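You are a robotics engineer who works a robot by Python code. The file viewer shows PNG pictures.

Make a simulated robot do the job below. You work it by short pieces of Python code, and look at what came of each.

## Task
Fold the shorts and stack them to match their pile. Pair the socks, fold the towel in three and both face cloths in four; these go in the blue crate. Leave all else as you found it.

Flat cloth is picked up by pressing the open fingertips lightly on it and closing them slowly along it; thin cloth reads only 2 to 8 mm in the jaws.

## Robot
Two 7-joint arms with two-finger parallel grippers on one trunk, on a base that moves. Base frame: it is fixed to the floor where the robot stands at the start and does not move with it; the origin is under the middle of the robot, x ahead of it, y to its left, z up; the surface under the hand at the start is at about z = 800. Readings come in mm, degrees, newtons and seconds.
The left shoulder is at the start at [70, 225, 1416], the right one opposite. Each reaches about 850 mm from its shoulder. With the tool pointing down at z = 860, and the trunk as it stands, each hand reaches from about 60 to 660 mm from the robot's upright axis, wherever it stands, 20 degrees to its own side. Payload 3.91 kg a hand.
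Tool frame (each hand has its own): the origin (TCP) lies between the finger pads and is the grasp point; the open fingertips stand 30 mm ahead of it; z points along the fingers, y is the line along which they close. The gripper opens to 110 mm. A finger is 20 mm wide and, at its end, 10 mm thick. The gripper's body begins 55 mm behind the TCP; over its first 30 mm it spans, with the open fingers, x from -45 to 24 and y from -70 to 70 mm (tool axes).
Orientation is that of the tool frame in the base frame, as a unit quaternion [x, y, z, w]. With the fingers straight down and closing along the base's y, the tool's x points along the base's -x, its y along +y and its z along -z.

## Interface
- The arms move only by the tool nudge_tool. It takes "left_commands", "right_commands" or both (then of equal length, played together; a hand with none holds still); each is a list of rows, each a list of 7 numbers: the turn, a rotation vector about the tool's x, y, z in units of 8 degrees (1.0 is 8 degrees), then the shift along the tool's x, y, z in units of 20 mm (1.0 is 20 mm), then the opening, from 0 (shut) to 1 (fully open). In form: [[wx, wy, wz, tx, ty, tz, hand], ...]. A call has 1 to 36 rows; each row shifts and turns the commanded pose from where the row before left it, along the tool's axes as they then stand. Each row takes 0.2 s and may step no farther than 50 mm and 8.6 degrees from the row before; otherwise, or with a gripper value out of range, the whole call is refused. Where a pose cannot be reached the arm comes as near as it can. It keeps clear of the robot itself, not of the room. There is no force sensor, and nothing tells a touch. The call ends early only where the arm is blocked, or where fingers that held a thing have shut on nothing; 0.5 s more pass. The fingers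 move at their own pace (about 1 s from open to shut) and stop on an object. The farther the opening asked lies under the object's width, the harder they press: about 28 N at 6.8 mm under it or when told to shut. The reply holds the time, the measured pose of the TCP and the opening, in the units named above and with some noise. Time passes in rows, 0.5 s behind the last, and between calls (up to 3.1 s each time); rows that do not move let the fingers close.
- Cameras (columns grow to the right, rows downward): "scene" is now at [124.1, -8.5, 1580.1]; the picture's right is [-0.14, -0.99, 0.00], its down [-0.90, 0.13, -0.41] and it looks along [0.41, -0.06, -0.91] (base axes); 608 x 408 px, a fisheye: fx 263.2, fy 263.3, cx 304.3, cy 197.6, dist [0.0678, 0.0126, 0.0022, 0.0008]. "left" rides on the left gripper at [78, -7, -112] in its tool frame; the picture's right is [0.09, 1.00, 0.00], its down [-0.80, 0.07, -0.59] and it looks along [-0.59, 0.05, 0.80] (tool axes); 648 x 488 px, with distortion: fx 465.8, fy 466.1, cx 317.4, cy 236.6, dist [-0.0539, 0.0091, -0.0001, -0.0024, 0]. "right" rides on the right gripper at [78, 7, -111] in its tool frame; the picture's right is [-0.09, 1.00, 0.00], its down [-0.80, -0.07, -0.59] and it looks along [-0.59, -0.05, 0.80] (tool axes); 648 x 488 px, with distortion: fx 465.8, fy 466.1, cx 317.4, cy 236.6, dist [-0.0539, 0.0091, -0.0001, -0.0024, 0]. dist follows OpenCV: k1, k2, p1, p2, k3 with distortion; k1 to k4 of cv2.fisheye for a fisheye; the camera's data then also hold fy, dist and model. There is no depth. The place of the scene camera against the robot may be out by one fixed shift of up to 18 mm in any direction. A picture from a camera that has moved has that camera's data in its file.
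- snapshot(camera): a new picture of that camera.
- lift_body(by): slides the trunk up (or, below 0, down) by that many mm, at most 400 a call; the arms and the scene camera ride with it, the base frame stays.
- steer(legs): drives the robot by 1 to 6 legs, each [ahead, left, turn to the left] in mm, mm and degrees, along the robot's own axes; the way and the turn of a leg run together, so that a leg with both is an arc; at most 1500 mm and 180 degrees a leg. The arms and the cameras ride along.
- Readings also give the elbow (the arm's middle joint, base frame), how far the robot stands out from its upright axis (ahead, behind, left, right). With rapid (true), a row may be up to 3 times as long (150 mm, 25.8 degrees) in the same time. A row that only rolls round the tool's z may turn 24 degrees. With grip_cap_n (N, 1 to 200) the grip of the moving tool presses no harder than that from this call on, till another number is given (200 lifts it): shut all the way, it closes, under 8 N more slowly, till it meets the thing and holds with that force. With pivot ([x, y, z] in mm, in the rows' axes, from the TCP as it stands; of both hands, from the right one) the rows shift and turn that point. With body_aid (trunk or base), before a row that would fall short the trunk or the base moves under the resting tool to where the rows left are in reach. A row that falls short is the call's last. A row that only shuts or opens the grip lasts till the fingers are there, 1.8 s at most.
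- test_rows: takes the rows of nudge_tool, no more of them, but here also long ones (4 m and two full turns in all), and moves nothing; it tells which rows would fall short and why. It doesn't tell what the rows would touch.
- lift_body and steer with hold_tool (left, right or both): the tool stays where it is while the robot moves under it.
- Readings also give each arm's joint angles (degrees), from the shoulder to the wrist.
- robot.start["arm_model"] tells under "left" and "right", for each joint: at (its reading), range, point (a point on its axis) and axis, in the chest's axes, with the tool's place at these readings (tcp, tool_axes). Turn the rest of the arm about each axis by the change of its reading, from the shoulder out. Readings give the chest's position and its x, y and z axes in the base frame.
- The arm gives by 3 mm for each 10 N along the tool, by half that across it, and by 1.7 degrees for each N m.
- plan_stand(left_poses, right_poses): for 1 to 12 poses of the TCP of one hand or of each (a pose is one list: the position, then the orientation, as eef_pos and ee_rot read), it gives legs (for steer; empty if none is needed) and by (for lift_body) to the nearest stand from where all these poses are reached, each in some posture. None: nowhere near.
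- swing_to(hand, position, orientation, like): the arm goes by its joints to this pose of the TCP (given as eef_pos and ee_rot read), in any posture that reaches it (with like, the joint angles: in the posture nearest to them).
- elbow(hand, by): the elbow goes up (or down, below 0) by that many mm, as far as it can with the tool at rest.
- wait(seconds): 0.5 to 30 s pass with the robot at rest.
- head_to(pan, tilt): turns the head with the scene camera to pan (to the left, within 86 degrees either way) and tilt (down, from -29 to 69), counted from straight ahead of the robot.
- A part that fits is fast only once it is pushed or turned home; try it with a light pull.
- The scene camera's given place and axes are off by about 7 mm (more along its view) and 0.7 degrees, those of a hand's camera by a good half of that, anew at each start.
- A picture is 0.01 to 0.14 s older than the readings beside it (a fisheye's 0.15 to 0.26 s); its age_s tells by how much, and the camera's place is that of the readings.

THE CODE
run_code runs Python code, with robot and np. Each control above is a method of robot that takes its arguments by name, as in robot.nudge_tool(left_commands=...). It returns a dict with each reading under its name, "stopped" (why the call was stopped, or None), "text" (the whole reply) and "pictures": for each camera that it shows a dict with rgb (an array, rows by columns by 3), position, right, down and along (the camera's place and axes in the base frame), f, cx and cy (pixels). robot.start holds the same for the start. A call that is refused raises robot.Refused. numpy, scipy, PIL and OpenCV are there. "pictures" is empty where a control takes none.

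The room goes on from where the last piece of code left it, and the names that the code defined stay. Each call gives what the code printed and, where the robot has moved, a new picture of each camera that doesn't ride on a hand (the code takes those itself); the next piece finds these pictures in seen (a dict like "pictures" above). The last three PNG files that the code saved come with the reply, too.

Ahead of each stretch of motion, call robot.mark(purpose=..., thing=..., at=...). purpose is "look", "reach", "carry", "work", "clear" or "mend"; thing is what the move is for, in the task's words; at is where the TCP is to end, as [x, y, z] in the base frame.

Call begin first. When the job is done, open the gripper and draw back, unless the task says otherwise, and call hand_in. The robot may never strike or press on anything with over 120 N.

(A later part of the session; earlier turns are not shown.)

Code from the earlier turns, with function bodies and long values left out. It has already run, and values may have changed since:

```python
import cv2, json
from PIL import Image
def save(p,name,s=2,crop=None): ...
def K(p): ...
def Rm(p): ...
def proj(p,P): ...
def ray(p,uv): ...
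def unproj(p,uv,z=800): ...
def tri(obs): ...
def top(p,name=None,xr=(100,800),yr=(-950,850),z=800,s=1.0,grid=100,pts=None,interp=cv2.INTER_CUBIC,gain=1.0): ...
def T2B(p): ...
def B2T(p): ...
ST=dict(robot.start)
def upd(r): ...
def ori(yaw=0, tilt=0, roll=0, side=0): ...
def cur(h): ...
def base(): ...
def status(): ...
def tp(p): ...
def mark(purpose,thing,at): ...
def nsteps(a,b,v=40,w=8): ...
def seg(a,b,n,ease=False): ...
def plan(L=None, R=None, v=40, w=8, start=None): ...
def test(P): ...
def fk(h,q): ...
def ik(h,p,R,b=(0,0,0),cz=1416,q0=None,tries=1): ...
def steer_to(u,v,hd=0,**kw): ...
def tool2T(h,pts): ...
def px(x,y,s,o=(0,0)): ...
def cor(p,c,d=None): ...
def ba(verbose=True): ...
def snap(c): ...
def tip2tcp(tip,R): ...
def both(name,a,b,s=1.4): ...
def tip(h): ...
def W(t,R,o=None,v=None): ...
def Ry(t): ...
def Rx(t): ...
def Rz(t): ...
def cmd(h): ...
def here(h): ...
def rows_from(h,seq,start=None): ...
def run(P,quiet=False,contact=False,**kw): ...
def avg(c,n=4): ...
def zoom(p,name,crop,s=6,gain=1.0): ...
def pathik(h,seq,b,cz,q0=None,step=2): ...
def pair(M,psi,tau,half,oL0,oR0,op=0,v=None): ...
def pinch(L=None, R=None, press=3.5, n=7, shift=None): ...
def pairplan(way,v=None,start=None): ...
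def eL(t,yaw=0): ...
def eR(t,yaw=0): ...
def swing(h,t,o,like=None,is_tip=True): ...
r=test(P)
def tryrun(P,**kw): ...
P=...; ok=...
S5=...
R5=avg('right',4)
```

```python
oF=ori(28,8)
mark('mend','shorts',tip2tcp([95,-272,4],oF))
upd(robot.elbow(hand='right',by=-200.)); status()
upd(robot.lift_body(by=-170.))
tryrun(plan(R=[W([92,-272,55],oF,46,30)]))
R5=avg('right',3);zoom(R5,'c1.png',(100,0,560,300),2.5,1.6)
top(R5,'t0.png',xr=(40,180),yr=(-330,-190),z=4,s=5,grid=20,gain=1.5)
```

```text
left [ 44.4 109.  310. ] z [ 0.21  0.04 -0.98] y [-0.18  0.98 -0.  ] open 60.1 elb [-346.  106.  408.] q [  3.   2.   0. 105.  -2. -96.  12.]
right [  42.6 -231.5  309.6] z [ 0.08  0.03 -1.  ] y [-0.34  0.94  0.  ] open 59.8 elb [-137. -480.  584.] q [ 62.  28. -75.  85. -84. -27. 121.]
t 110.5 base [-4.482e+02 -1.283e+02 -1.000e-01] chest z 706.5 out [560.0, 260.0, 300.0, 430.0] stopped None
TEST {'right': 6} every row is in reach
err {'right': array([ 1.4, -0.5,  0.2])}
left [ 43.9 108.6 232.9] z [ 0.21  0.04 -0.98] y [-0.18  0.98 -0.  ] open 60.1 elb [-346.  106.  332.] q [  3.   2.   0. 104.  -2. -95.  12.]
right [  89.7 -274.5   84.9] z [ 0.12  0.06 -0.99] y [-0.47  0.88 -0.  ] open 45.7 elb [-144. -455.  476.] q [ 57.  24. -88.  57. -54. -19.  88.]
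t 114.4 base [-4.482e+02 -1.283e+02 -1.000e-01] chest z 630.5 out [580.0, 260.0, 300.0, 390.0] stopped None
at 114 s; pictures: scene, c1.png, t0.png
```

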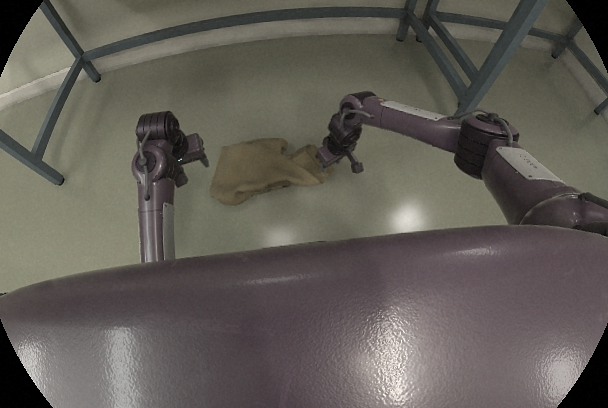

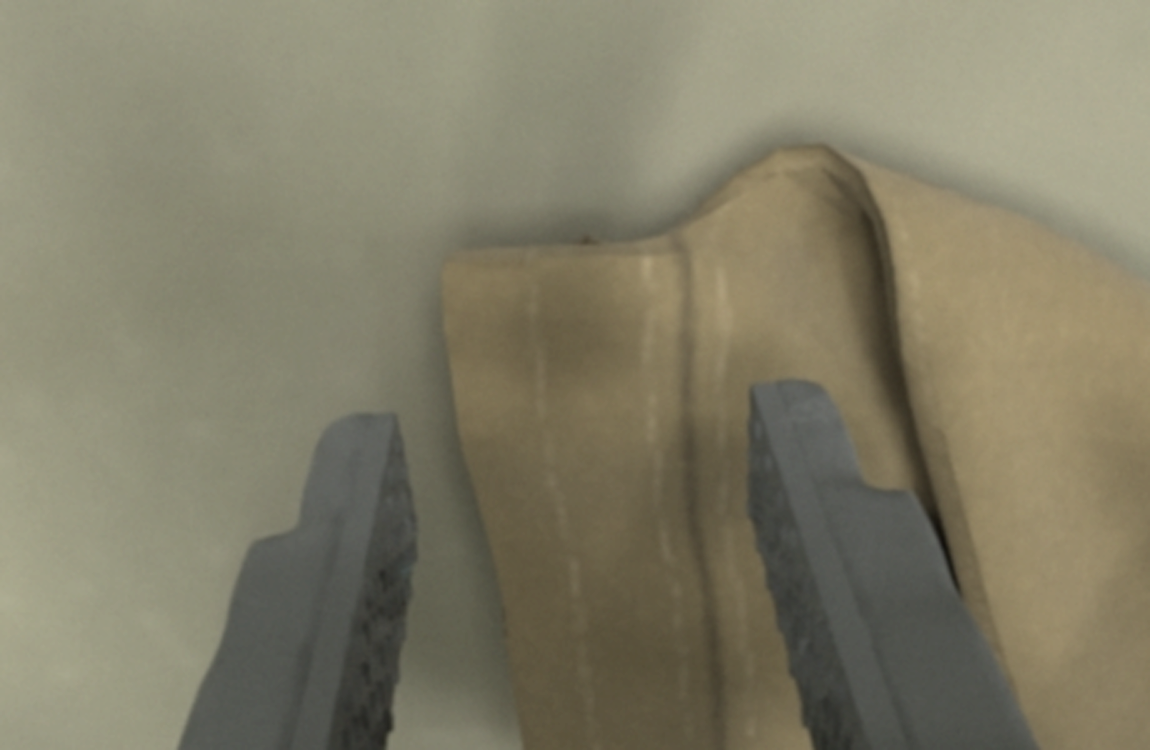

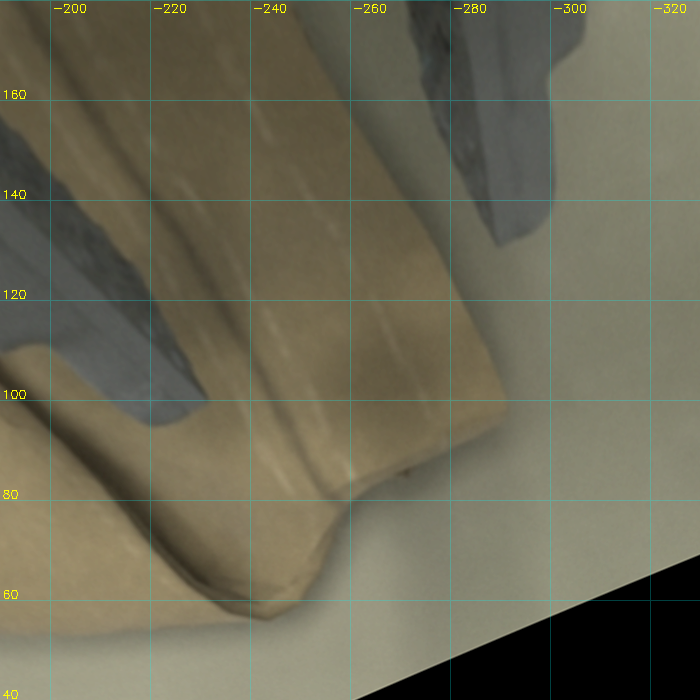

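```python
X,_=tri([(R5,px(445,258,2.5,(100,0)))]+[(S5,proj(S5,[90,-292,15])[0])]);print(X)
run(plan(R=[W([97,-267,22],oF,46,25),W([97,-267,6],oF,46,8)]),contact=True,quiet=True);print(tip('right'))
R6=snap('right')
zt=tip('right')[2]
zc=zt-3 if zt>7 else 2.
run(plan(R=[W([97,-267,zc],oF,40,-1),W([97,-267,zc],oF,0,-6),W([97,-267,zc],oF,0,-2)]),contact=True);print(tip('right'))
both('h.png',R6,snap('right'))
```

```text
[  92.28513319 -292.6429368    12.24403366]
[  96.87050414 -266.37488902    6.0000378 ]
err {'right': array([-0.1,  1.1,  3.9])}
left [ 43.9 108.7 233.1] z [ 0.21  0.04 -0.98] y [-0.18  0.98 -0.  ] open 60.1 elb [-346.  106.  332.] q [  3.   2.   0. 104.  -2. -95.  12.]
right [  93.2 -267.9   35.6] z [ 0.12  0.07 -0.99] y [-0.47  0.88  0.  ] open 7.2 elb [-145. -412.  454.] q [ 53.  15. -90.  42. -48. -15.  81.]
t 123.5 base [-4.482e+02 -1.283e+02 -1.000e-01] chest z 630.6 out [580.0, 260.0, 300.0, 350.0] stopped None
[  96.8466139  -265.87170724    5.88618245]
at 124 s; pictures: scene, h.png
```

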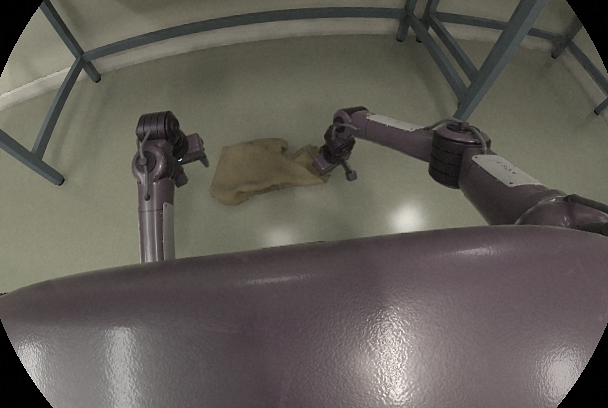

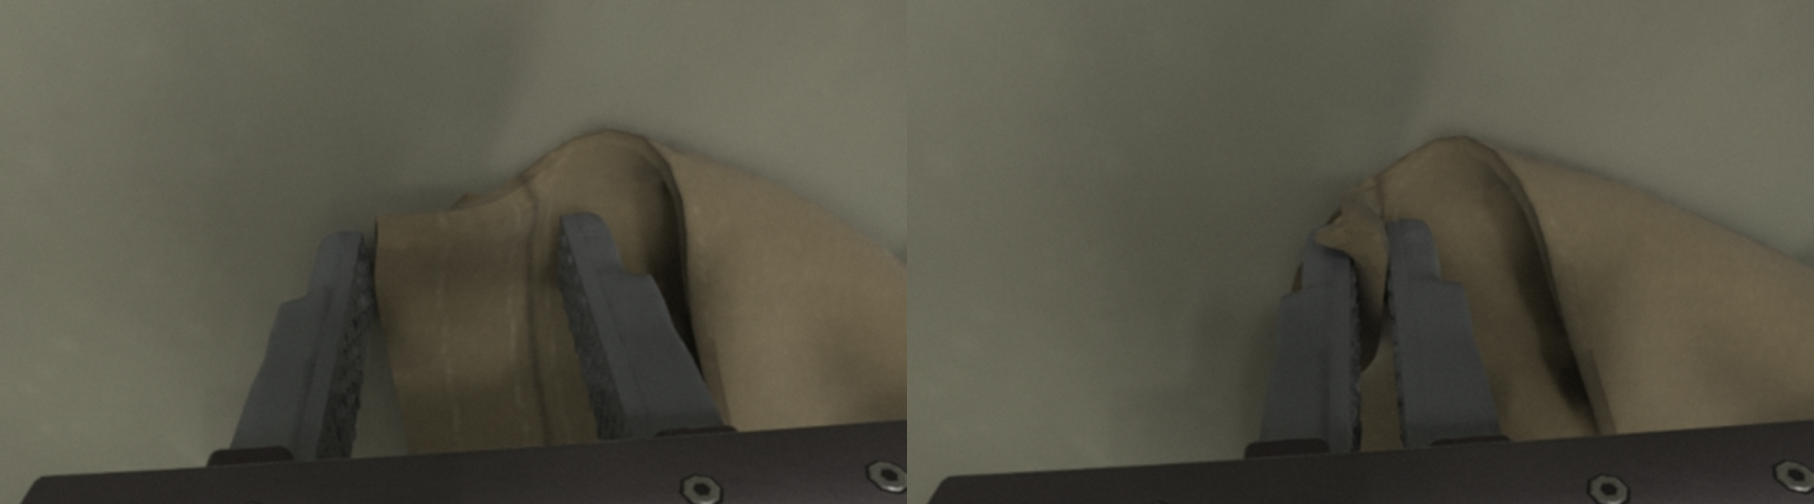

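```python
mark('mend','shorts',[30,-200,1100])
ok=tryrun(plan(R=[W([92,-265,40],oF,0,15),W([40,-200,290],ori(28,15),0,35)]))
if ok and ST['right_opening']>3 and ST['stands out'][0]+base()[0]<160:
    upd(robot.lift_body(by=400.)); status()
    S5=avg('scene',4);zoom(S5,'c1.png',(130,20,450,270),4,1.5)
    L5=snap('left');R5=snap('right');both('h.png',L5,R5)
```

```text
TEST {'right': 11} every row is in reach
err {'right': array([-1.3, -0.7,  0. ])}
left [ 43.9 108.6 232.6] z [ 0.2   0.04 -0.98] y [-0.18  0.98 -0.  ] open 60.1 elb [-346.  106.  332.] q [  3.   2.   0. 104.  -2. -96.  12.]
right [  31.9 -204.4  319. ] z [ 0.23  0.12 -0.97] y [-0.47  0.88 -0.  ] open 4.9 elb [-124. -505.  592.] q [ 82.  34. -90. 104. -76. -18. 129.]
t 126.2 base [-4.482e+02 -1.283e+02 -1.000e-01] chest z 630.0 out [530.0, 260.0, 300.0, 440.0] stopped None
left [ 44.6 108.5 632.3] z [ 0.2   0.04 -0.98] y [-0.18  0.98 -0.  ] open 60.1 elb [-347.  106.  732.] q [  3.   2.   0. 105.  -2. -95.  12.]
right [  33.  -203.8  717.4] z [ 0.23  0.12 -0.97] y [-0.47  0.88 -0.  ] open 4.9 elb [-124. -505.  991.] q [ 81.  34. -90. 104. -76. -18. 129.]
t 131.6 base [-4.482e+02 -1.283e+02 -1.000e-01] chest z 1030.6 out [530.0, 260.0, 300.0, 440.0] stopped None
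at 135 s; pictures: scene, c1.png, h.png
```

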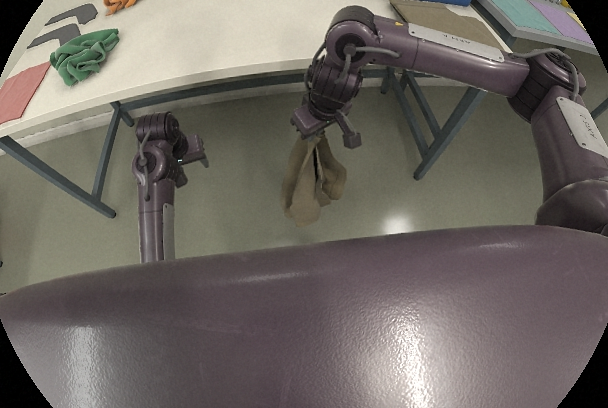

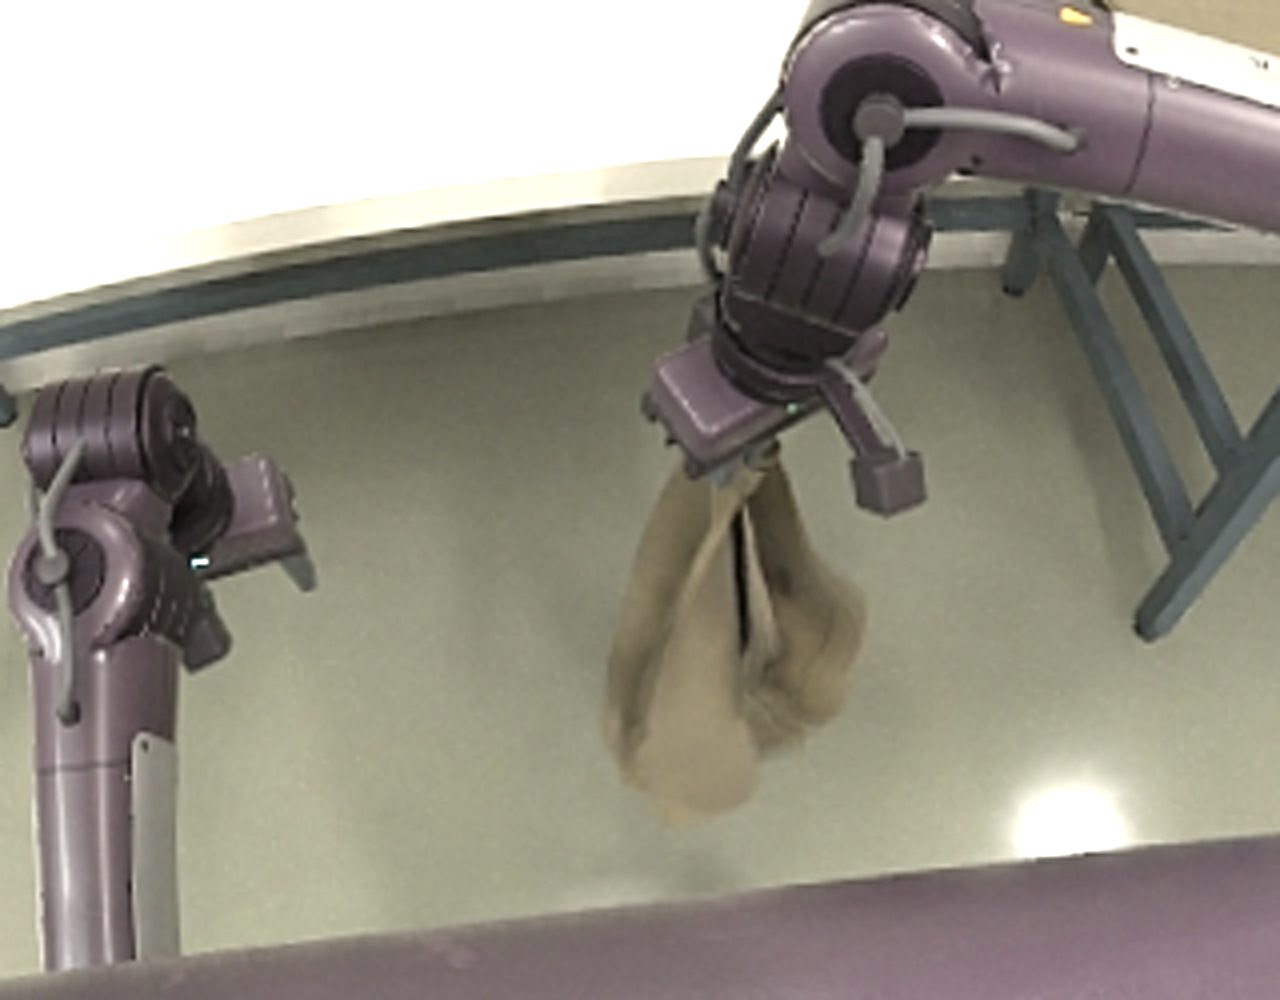

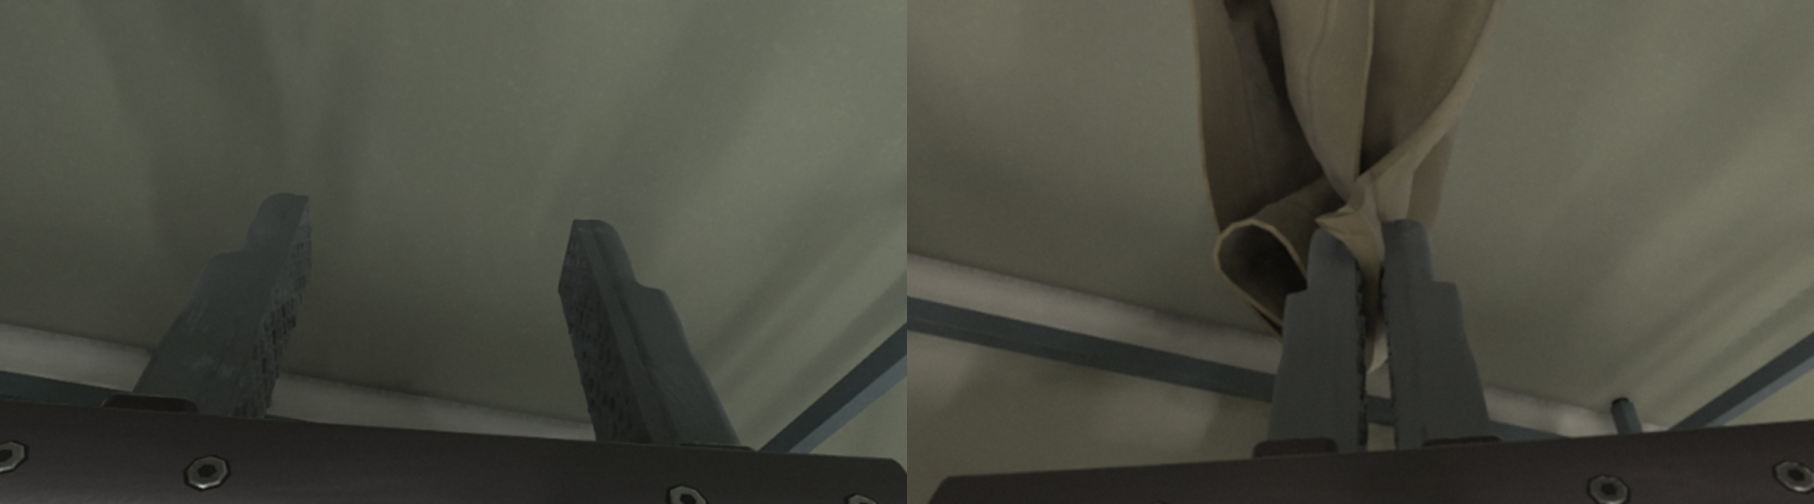

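```python
upd(robot.lift_body(by=280.)); status()
t=tip('right');cz=ST['chest position'][2]
for tl,dz in((30,100),(40,130),(20,60)):
    P=plan(R=[W(t+[0,10,dz*.5],Rz(28)*Ry(tl*.7)*ori(85),0,30),W(t+[0,20,dz],Rz(40)*Ry(tl)*ori(160),0,30)],w=8);print(tl,dz);test(P)
for yaw,tl in((-50,80),(-50,60),(-70,70)):
    o=ori(yaw,tl);print(yaw,tl,ik('left',tip2tcp([t[0]-50,t[1]+100,t[2]+100-380],o),o,b=base(),cz=cz,tries=3))
```

```text
left [ 45.3 108.7 911.9] z [ 0.2   0.04 -0.98] y [-0.18  0.98 -0.  ] open 60.1 elb [-348.  106. 1012.] q [  3.   2.   0. 105.  -2. -95.  12.]
right [  33.1 -203.4  998. ] z [ 0.23  0.12 -0.97] y [-0.47  0.88 -0.  ] open 4.9 elb [-124. -505. 1272.] q [ 82.  34. -90. 104. -76. -18. 130.]
t 140.0 base [-4.482e+02 -1.283e+02 -1.000e-01] chest z 1309.9 out [530.0, 260.0, 300.0, 440.0] stopped None
30 100
TEST {'right': 22} every row is in reach
40 130
TEST {'right': 22} every row is in reach
20 60
TEST {'right': 22} every row is in reach
-50 80 (np.float64(0.0), array([  5.,  13., -36.,  41., -22.,  43.,  -4.]))
-50 60 (np.float64(0.0), array([ -8.,   5.,  -8.,  64., -37.,  -1., -20.]))
-70 70 (np.float64(0.0), array([ 18.,  17., -44.,  37., -42.,  35., -10.]))
at 141 s; pictures: scene
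```

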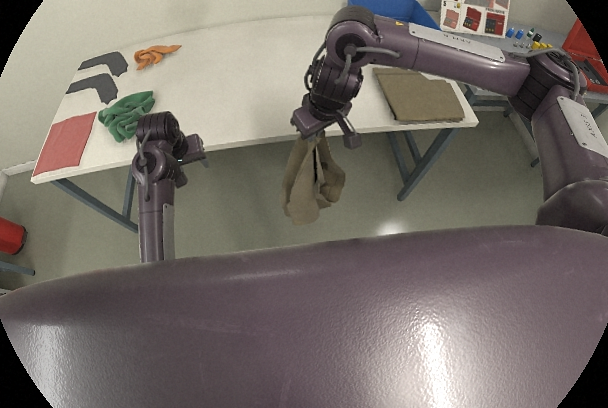

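```python
mark('mend','shorts',[-60,0,780])
P=plan(R=[W(t+[0,10,65],Rz(28)*Ry(24)*ori(85),0,30),W(t+[0,20,130],Rz(40)*Ry(35)*ori(160),0,30)],
       L=[W([0,70,830],ori(-20,32),70,30),W([-75,0,770],ori(-55,52),70,30)])
tryrun(P)
upd(robot.wait(seconds=1.0))
L5=avg('left',2);R5=snap('right');both('h.png',L5,R5)
S5=avg('scene',4);zoom(S5,'c1.png',(200,60,420,250),5,1.5)
```

```text
TEST {'left': 22, 'right': 22} every row is in reach
err {'left': array([-0.6, -0.2,  0.6]), 'right': array([-1.9, -0.5,  0.9])}
left [-89.2  19.2 789.1] z [ 0.45 -0.64 -0.62] y [0.82 0.58 0.  ] open 70.0 elb [-475.   99. 1025.] q [-22.  -1.  20.  94. -66. -26. -16.]
right [  24.9 -191.5 1124.5] z [ 0.44  0.37 -0.81] y [ 0.39 -0.9  -0.2 ] open 4.7 elb [-174. -564. 1370.] q [ 107.   48. -102.  125.  -56.  -11.  -34.]
t 147.0 base [-4.482e+02 -1.283e+02 -1.000e-01] chest z 1309.7 out [510.0, 260.0, 380.0, 500.0] stopped None
at 152 s; pictures: scene, h.png, c1.png
```

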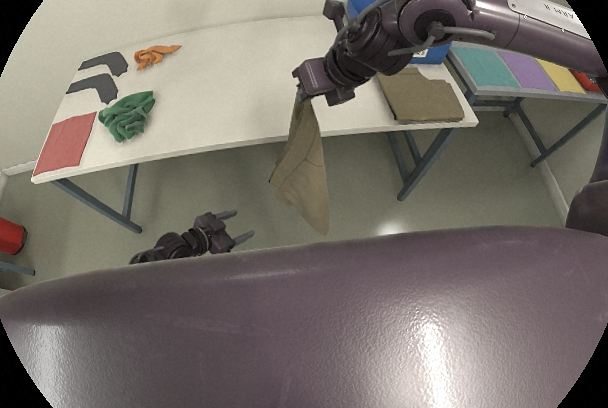

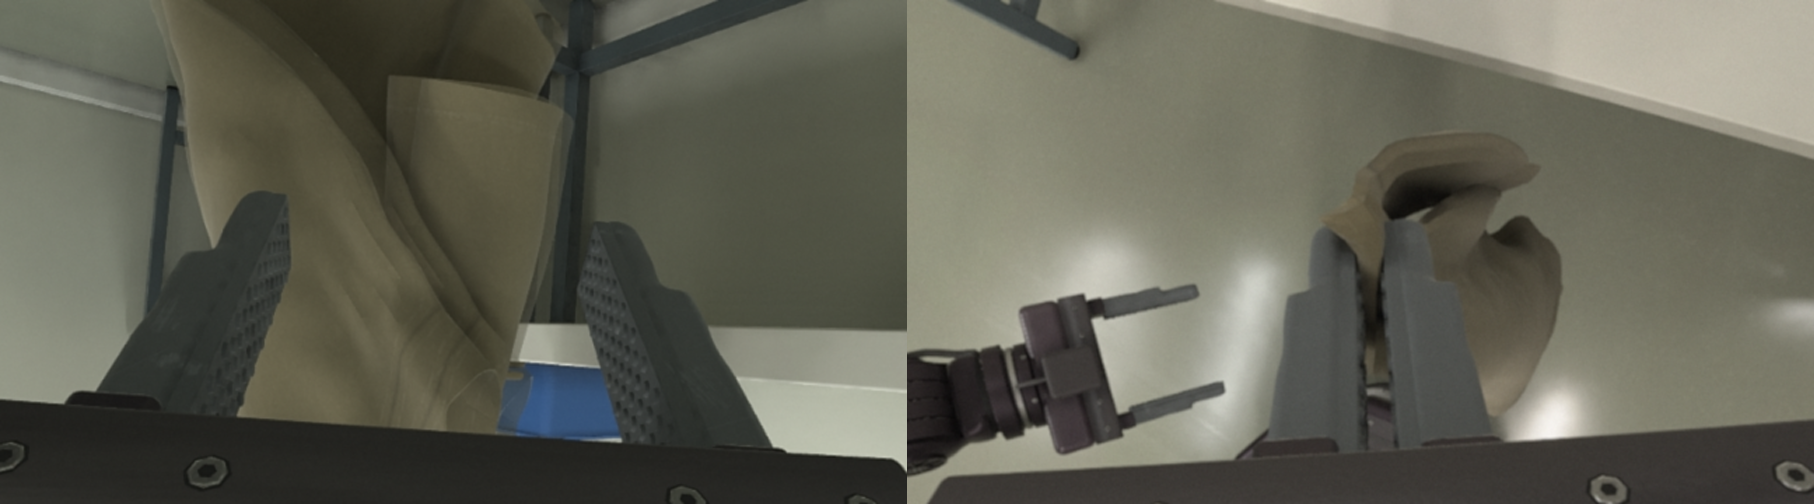

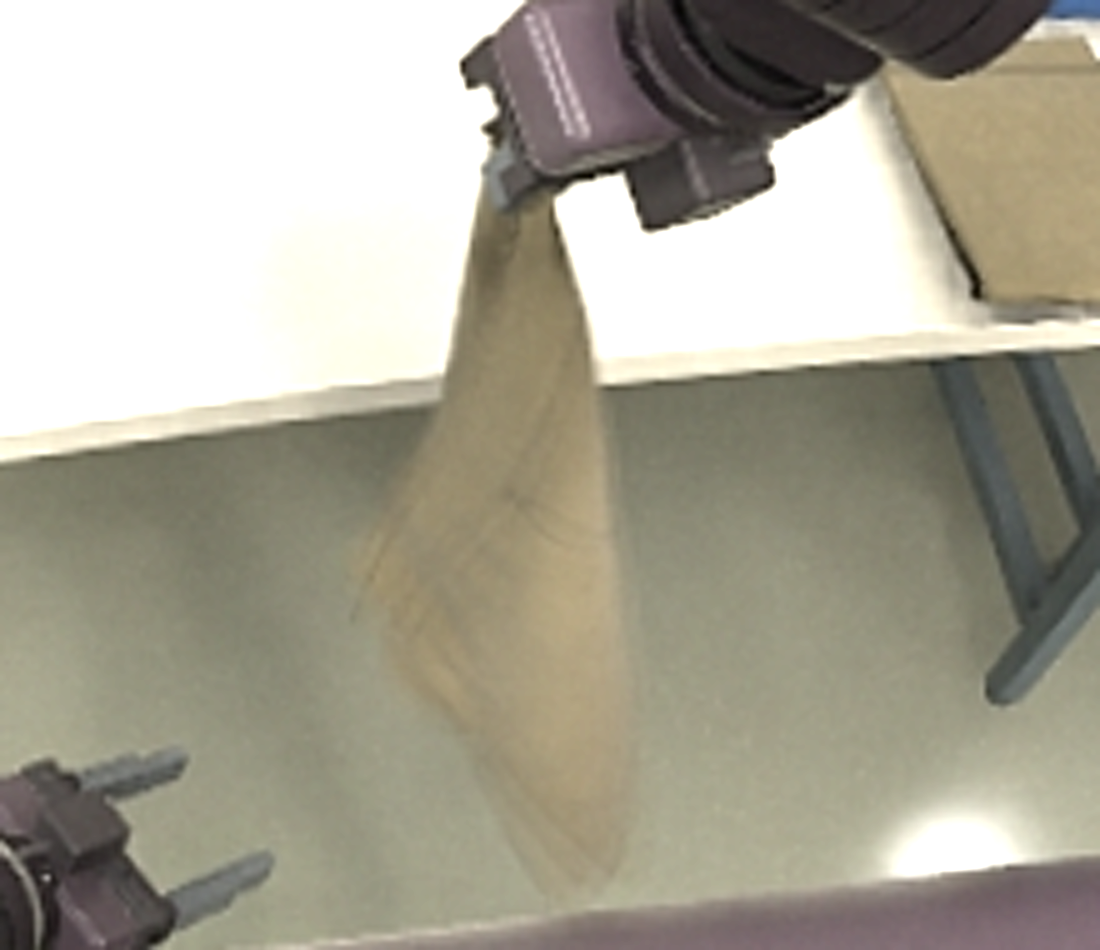

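```python
upd(robot.wait(seconds=4.0))
L5=snap('left');S5=snap('scene');R5=snap('right');L6=snap('left')
print(np.abs(L5['rgb'].astype(int)-L6['rgb']).mean())
Image.fromarray(cv2.resize(np.clip(L5['rgb'][:340,60:500][::-1,::-1].astype(float)*1.6,0,255).astype(np.uint8),None,fx=2.5,fy=2.5,interpolation=cv2.INTER_CUBIC)).save('h.png')
zoom(S5,'c1.png',(240,80,360,250),6,1.5)
```

```text
3.1343288301963166
at 160 s; pictures: scene, h.png, c1.png
```

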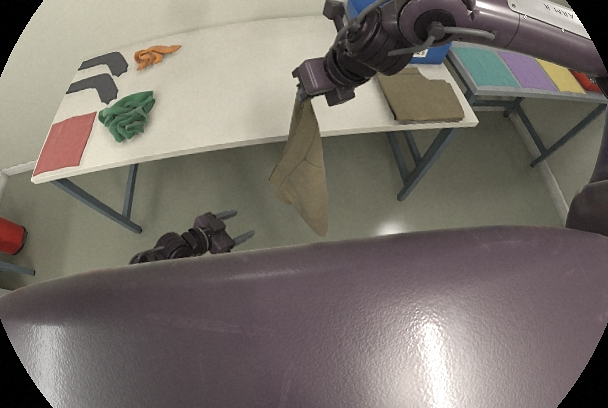

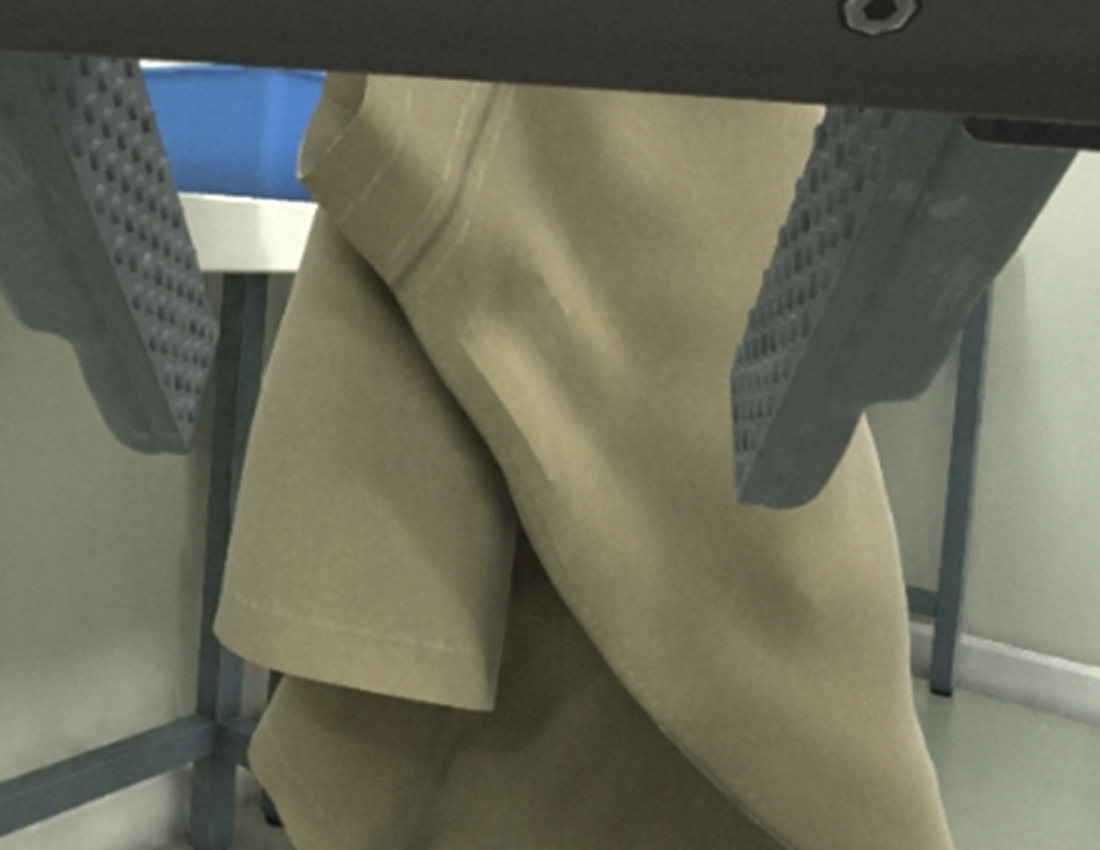

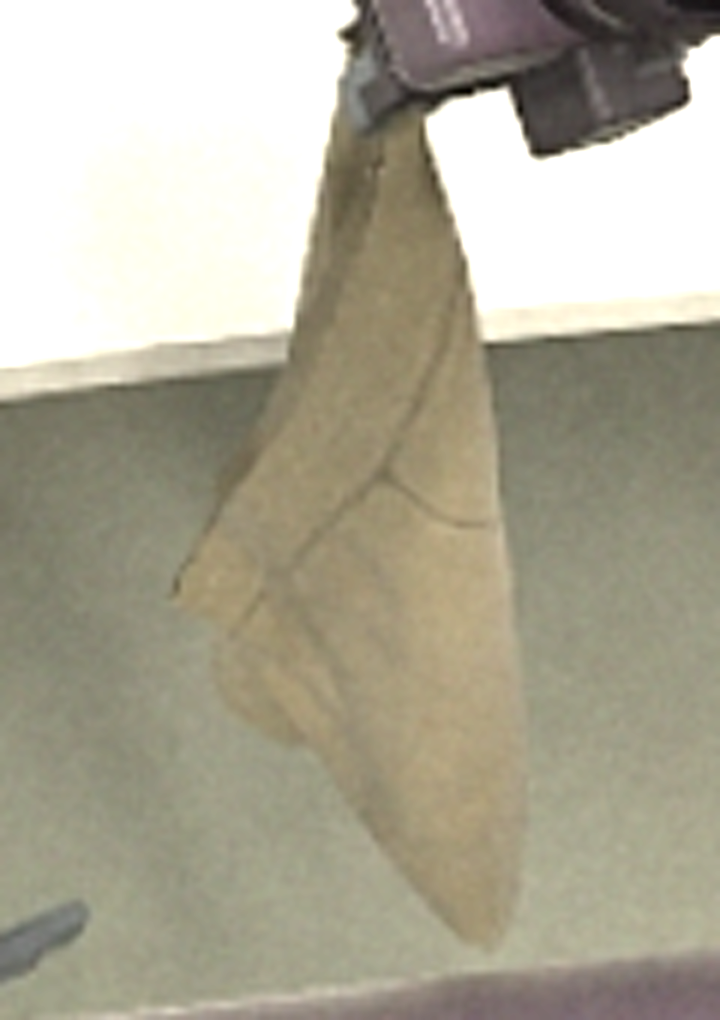

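```python
def fl(x,y): return np.array([499-((x+.5)/2.5-.5),339-((y+.5)/2.5-.5)])
o=(240,80)
C,e=tri([(L5,fl(302,178)),(S5,px(173,602,6,o))]);print(C,e)
D,e=tri([(L5,fl(397,290)),(S5,px(228,642,6,o))]);print(D,e,np.linalg.norm(C-D))
E,e=tri([(L5,fl(497,85)),(S5,px(290,567,6,o))]);print(E,e)
print(proj(R5,[C,D,E]),tip('right'),L5['position'])
im=cv2.resize(np.clip(R5['rgb'].astype(float)*1.4,0,255).astype(np.uint8)[40:330,220:520],None,fx=3,fy=3,interpolation=cv2.INTER_CUBIC)
for q in proj(R5,[C,D,E]): cv2.circle(im,(int((q[0]-220)*3),int((q[1]-40)*3)),4,(255,0,0),-1)
Image.fromarray(im).save('h.png')
```

```text
[ 32.43363059 -78.75910824 803.48829288] [array([-5.6, -2.9]), array([-1. , -0.9])]
[  20.79522214 -102.21817734  777.67629215] [array([-4.3, -2.1]), array([-0.7, -0.8])] 36.77009458113045
[  23.01868622 -137.35514652  835.49571419] [array([-0.6, -0.3]), array([-0.1, -0.1])]
[[298.45627242 171.94638852]
 [322.28732544 191.27945378]
 [343.61582857 198.84170543]] [  38.30527641 -180.27018075 1100.1373111 ] [-169.21204279  122.31433275  796.13325636]
at 160 s; pictures: h.png
```

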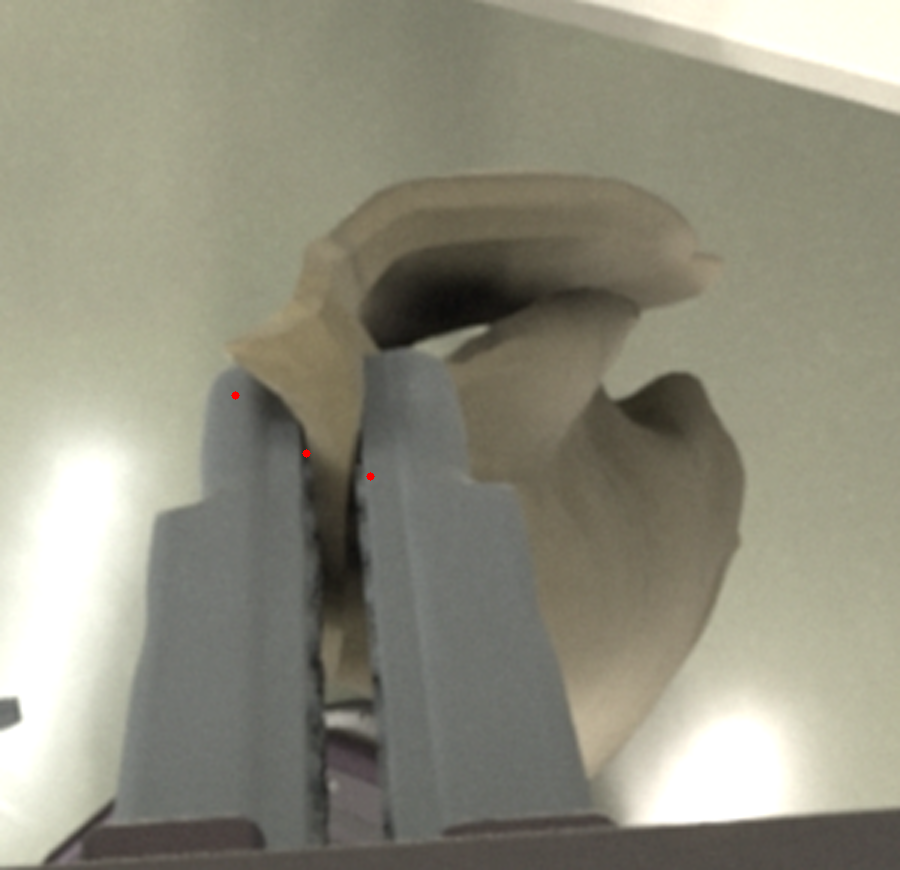

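```python
oG=ori(-100,48);G=np.array([23,-107,794.]);zG=oG.apply([0,0,1])
mark('mend','shorts',tip2tcp(G,oG))
tryrun(plan(L=[W([-10,-20,835],ori(-80,50),75,30),W(G-62*zG,oG,75,20)]))
L6=snap('left');S6=snap('scene')
im=cv2.resize(np.clip(L6['rgb'].astype(float)*1.5,0,255).astype(np.uint8)[:340],None,fx=2,fy=2,interpolation=cv2.INTER_CUBIC)
for q in proj(L6,[C,D,E,G]): cv2.circle(im,(int(q[0]*2),int(q[1]*2)),4,(255,0,0),-1)
Image.fromarray(im).save('h.png'); zoom(S6,'c1.png',(220,120,350,230),7,1.5)
```

```text
TEST {'left': 8} every row is in reach
err {'left': array([-0.3, -0.2,  0.1])}
left [ 34.6 -39.9 855.7] z [-0.13 -0.73 -0.67] y [ 0.99 -0.17 -0.  ] open 76.1 elb [-210.  209. 1090.] q [ 34.  24. -34.  59. -82.  -4.  -5.]
right [  24.5 -191.3 1124.9] z [ 0.44  0.37 -0.82] y [ 0.39 -0.9  -0.2 ] open 4.7 elb [-175. -564. 1370.] q [ 107.   48. -102.  125.  -56.  -11.  -34.]
t 162.3 base [-4.482e+02 -1.283e+02 -1.000e-01] chest z 1310.1 out [560.0, 260.0, 410.0, 500.0] stopped None
at 163 s; pictures: scene, h.png, c1.png
```

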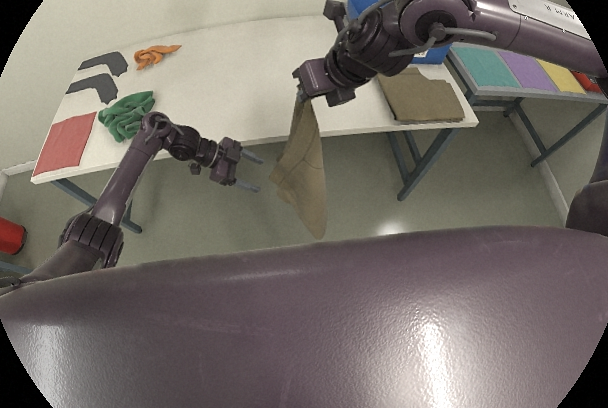

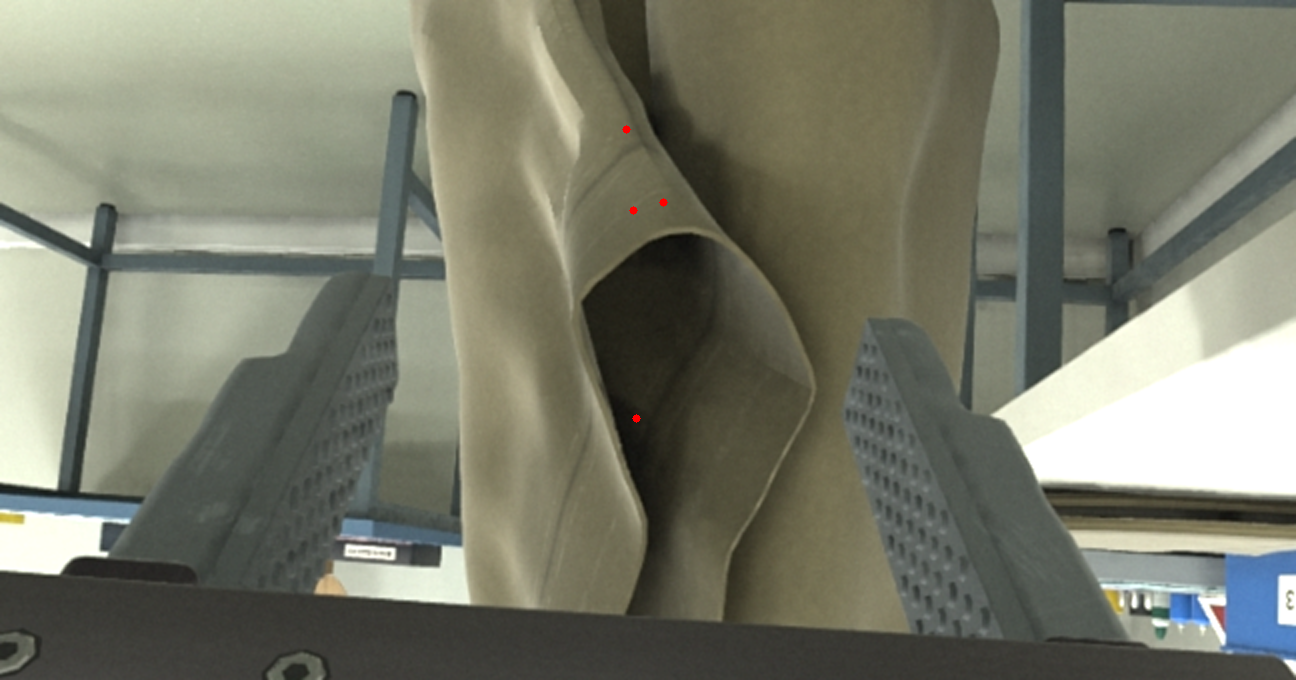

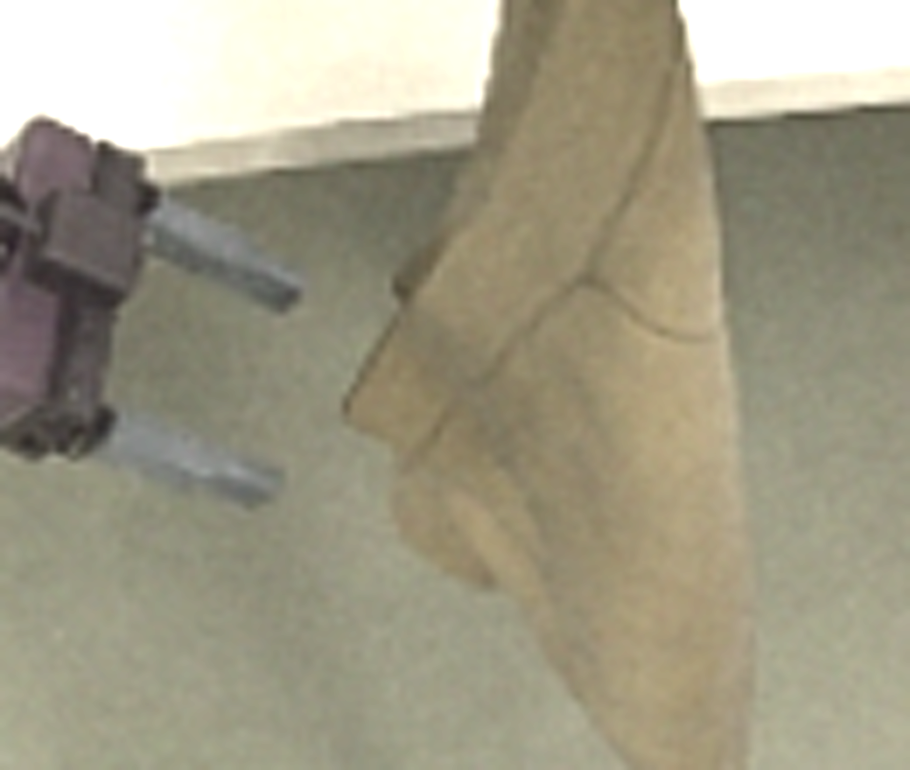

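```python
C2,e=tri([(L5,fl(302,178)),(L6,px(700,233,2)),(S6,px(343,413,7,(220,120)))]);print(C2,e)
G2=G+(C2-C); print(G2)
P=plan(L=[W(G2,oG,75,16),W(G2,oG,0,-7),W(G2,oG,0,-2)])
tryrun(P)
L6=snap('left');zoom(L6,'h.png',(0,0,648,340),1.6,1.5)
```

```text
[ 37.45524552 -81.5428847  805.59021229] [array([-3.3,  0.4]), array([-4.7, -6.7]), array([-0.3, -1.3])]
[  28.02161493 -109.78377646  796.10191941]
TEST {'left': 13} every row is in reach
err {'left': array([-0.2, -0.1, -0.9])}
left [ 31.7 -87.9 815.3] z [-0.13 -0.73 -0.67] y [ 0.98 -0.18 -0.  ] open 3.8 elb [-193.  189. 1095.] q [ 39.  21. -50.  53. -70.   4.  -4.]
right [  25.3 -191.8 1124.4] z [ 0.44  0.37 -0.81] y [ 0.39 -0.9  -0.2 ] open 4.7 elb [-175. -564. 1370.] q [ 107.   48. -102.  125.  -56.  -11.  -34.]
t 173.1 base [-4.482e+02 -1.283e+02 -1.000e-01] chest z 1309.8 out [560.0, 260.0, 400.0, 500.0] stopped None
at 173 s; pictures: scene, h.png
```

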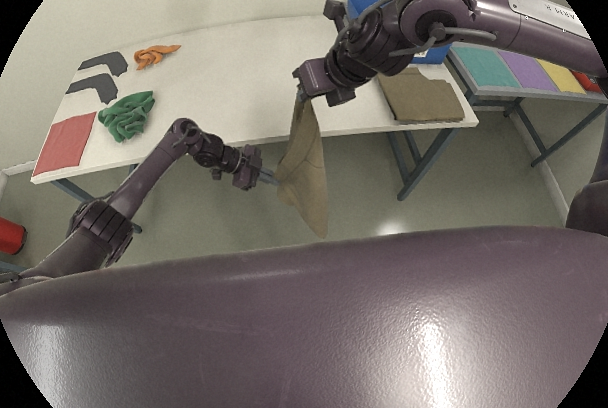

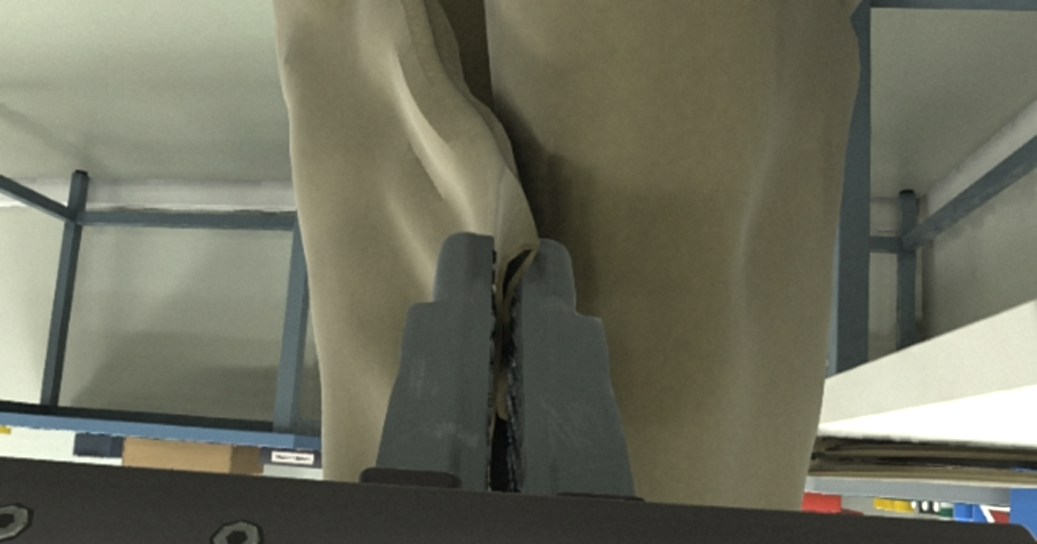

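```python
mark('mend','shorts',[60,45,1200])
P=plan(L=[W([35,-10,930],Ry(20)*ori(-95,25),0,30),W([60,30,1080],eL(45),0,30),W([80,42,1185],eL(65),0,30)],
       R=[W([45,-230,1115],Rz(20)*Ry(40)*ori(125),0,30),W([60,-280,1150],eR(50),0,30),W([80,-302,1185],eR(65),0,30)])
if tryrun(P):
    upd(robot.lift_body(by=128.)); upd(robot.wait(seconds=1.5)); status()
L6=snap('left');R6=snap('right');both('h.png',L6,R6)
S6=snap('scene');zoom(S6,'c1.png',(150,20,450,260),4,1.5)
```

```text
TEST {'left': 18, 'right': 18} every row is in reach
err {'left': array([-1.2,  1. ,  0.5]), 'right': array([-0.5,  0.5,  0.9])}
left [  51.6   43.  1198.2] z [ 0.91 -0.   -0.42] y [0.42 0.   0.91] open 3.8 elb [-206.  339. 1326.] q [ 94.  58. -85. 138. -78. -56.  72.]
right [  52.3 -301.5 1198.6] z [ 0.9   0.   -0.43] y [-0.43 -0.   -0.9 ] open 4.3 elb [-213. -586. 1403.] q [ 121.   54. -113.  138.  -68.  -50.   78.]
t 177.2 base [-4.483e+02 -1.283e+02 -1.000e-01] chest z 1310.8 out [540.0, 260.0, 530.0, 530.0] stopped None
left [  52.1   43.6 1325.2] z [ 0.91 -0.   -0.42] y [0.42 0.   0.91] open 3.8 elb [-206.  340. 1454.] q [ 94.  58. -85. 138. -77. -56.  72.]
right [  53.3 -301.2 1326.2] z [ 0.9  -0.   -0.43] y [-0.43 -0.01 -0.9 ] open 4.3 elb [-212. -586. 1530.] q [ 121.   54. -112.  138.  -68.  -50.   78.]
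t 181.3 base [-4.482e+02 -1.283e+02 -1.000e-01] chest z 1438.9 out [540.0, 260.0, 530.0, 530.0] stopped None
at 181 s; pictures: scene, h.png, c1.png
```

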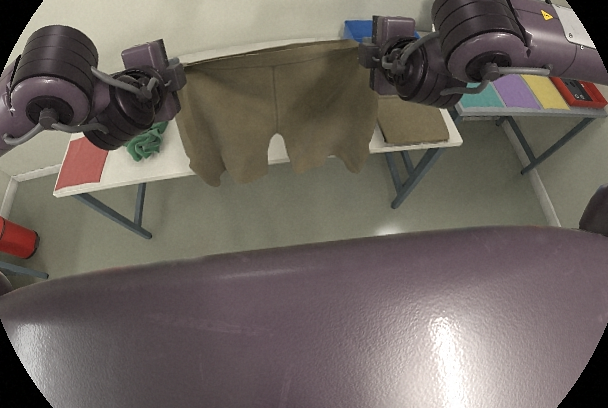

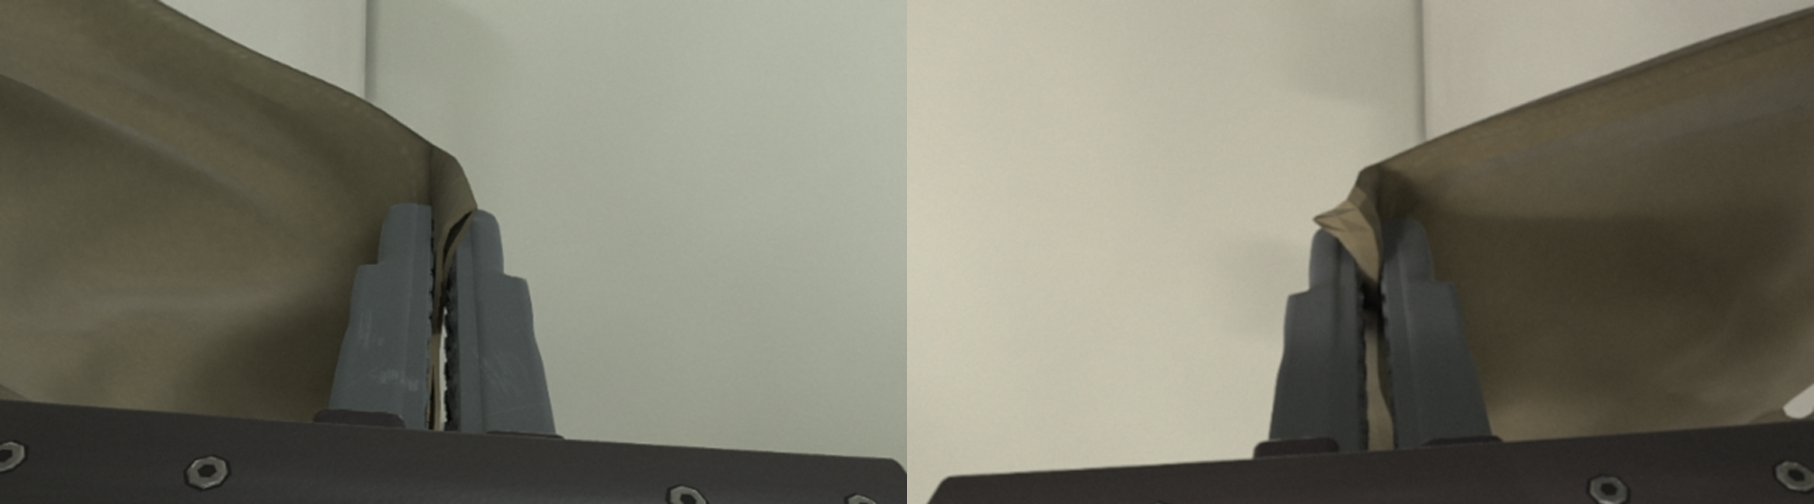

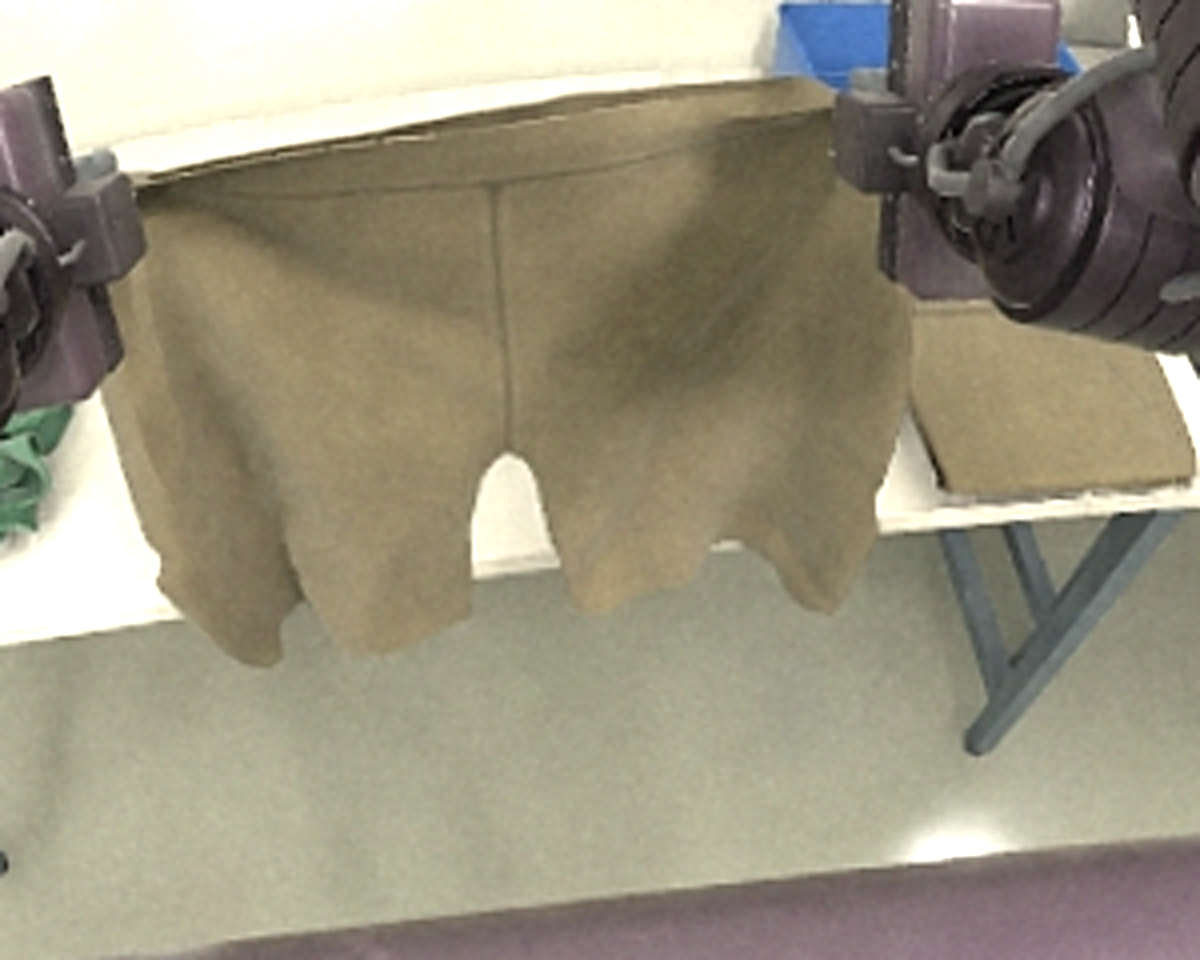

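```python
mark('carry','shorts',[660,45,1320])
steer_to(-150,-130,0)
P=plan(L=[W([560,42,1320],eL(55,-40),0,25)],R=[W([560,-302,1320],eR(55,40),0,25)])
if tryrun(P): upd(robot.wait(seconds=1.5))
L6=snap('left');R6=snap('right');both('h.png',L6,R6)
S6=snap('scene');zoom(S6,'c1.png',(150,20,450,220),4,1.5)
```

```text
leg [ 2.982e+02 -1.400e+00  1.000e-01] dt 2.9
left [ 349.4   42.3 1326.5] z [ 0.91 -0.   -0.42] y [0.42 0.   0.91] open 3.8 elb [  94.  338. 1454.] q [ 94.  58. -85. 138. -78. -56.  72.]
right [ 350.2 -302.8 1328. ] z [ 0.91 -0.   -0.42] y [-0.42 -0.01 -0.91] open 4.3 elb [  88. -588. 1531.] q [ 121.   54. -112.  139.  -68.  -50.   79.]
t 184.2 base [-150.8 -131.3    0.2] chest z 1439.0 out [530.0, 260.0, 540.0, 530.0] stopped None
TEST {'left': 8, 'right': 8} every row is in reach
err {'left': array([ 2.3, -5.4, -1.3]), 'right': array([ 2.7,  4.6, -1.4])}
left [ 543.5   52.4 1335.9] z [ 0.62 -0.53 -0.57] y [ 0.44 -0.37  0.82] open 4.0 elb [ 116.  321. 1451.] q [ 93.  53. -84.  85. -43.   7.  -4.]
right [ 543.9 -313.2 1335.8] z [ 0.62  0.53 -0.57] y [-0.44 -0.36 -0.82] open 4.3 elb [ 109. -578. 1511.] q [ 113.   51. -115.   87.  -27.   14.    9.]
t 186.8 base [-150.5 -131.3    0.2] chest z 1438.3 out [720.0, 260.0, 520.0, 520.0] stopped None
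at 190 s; pictures: scene, h.png, c1.png
```

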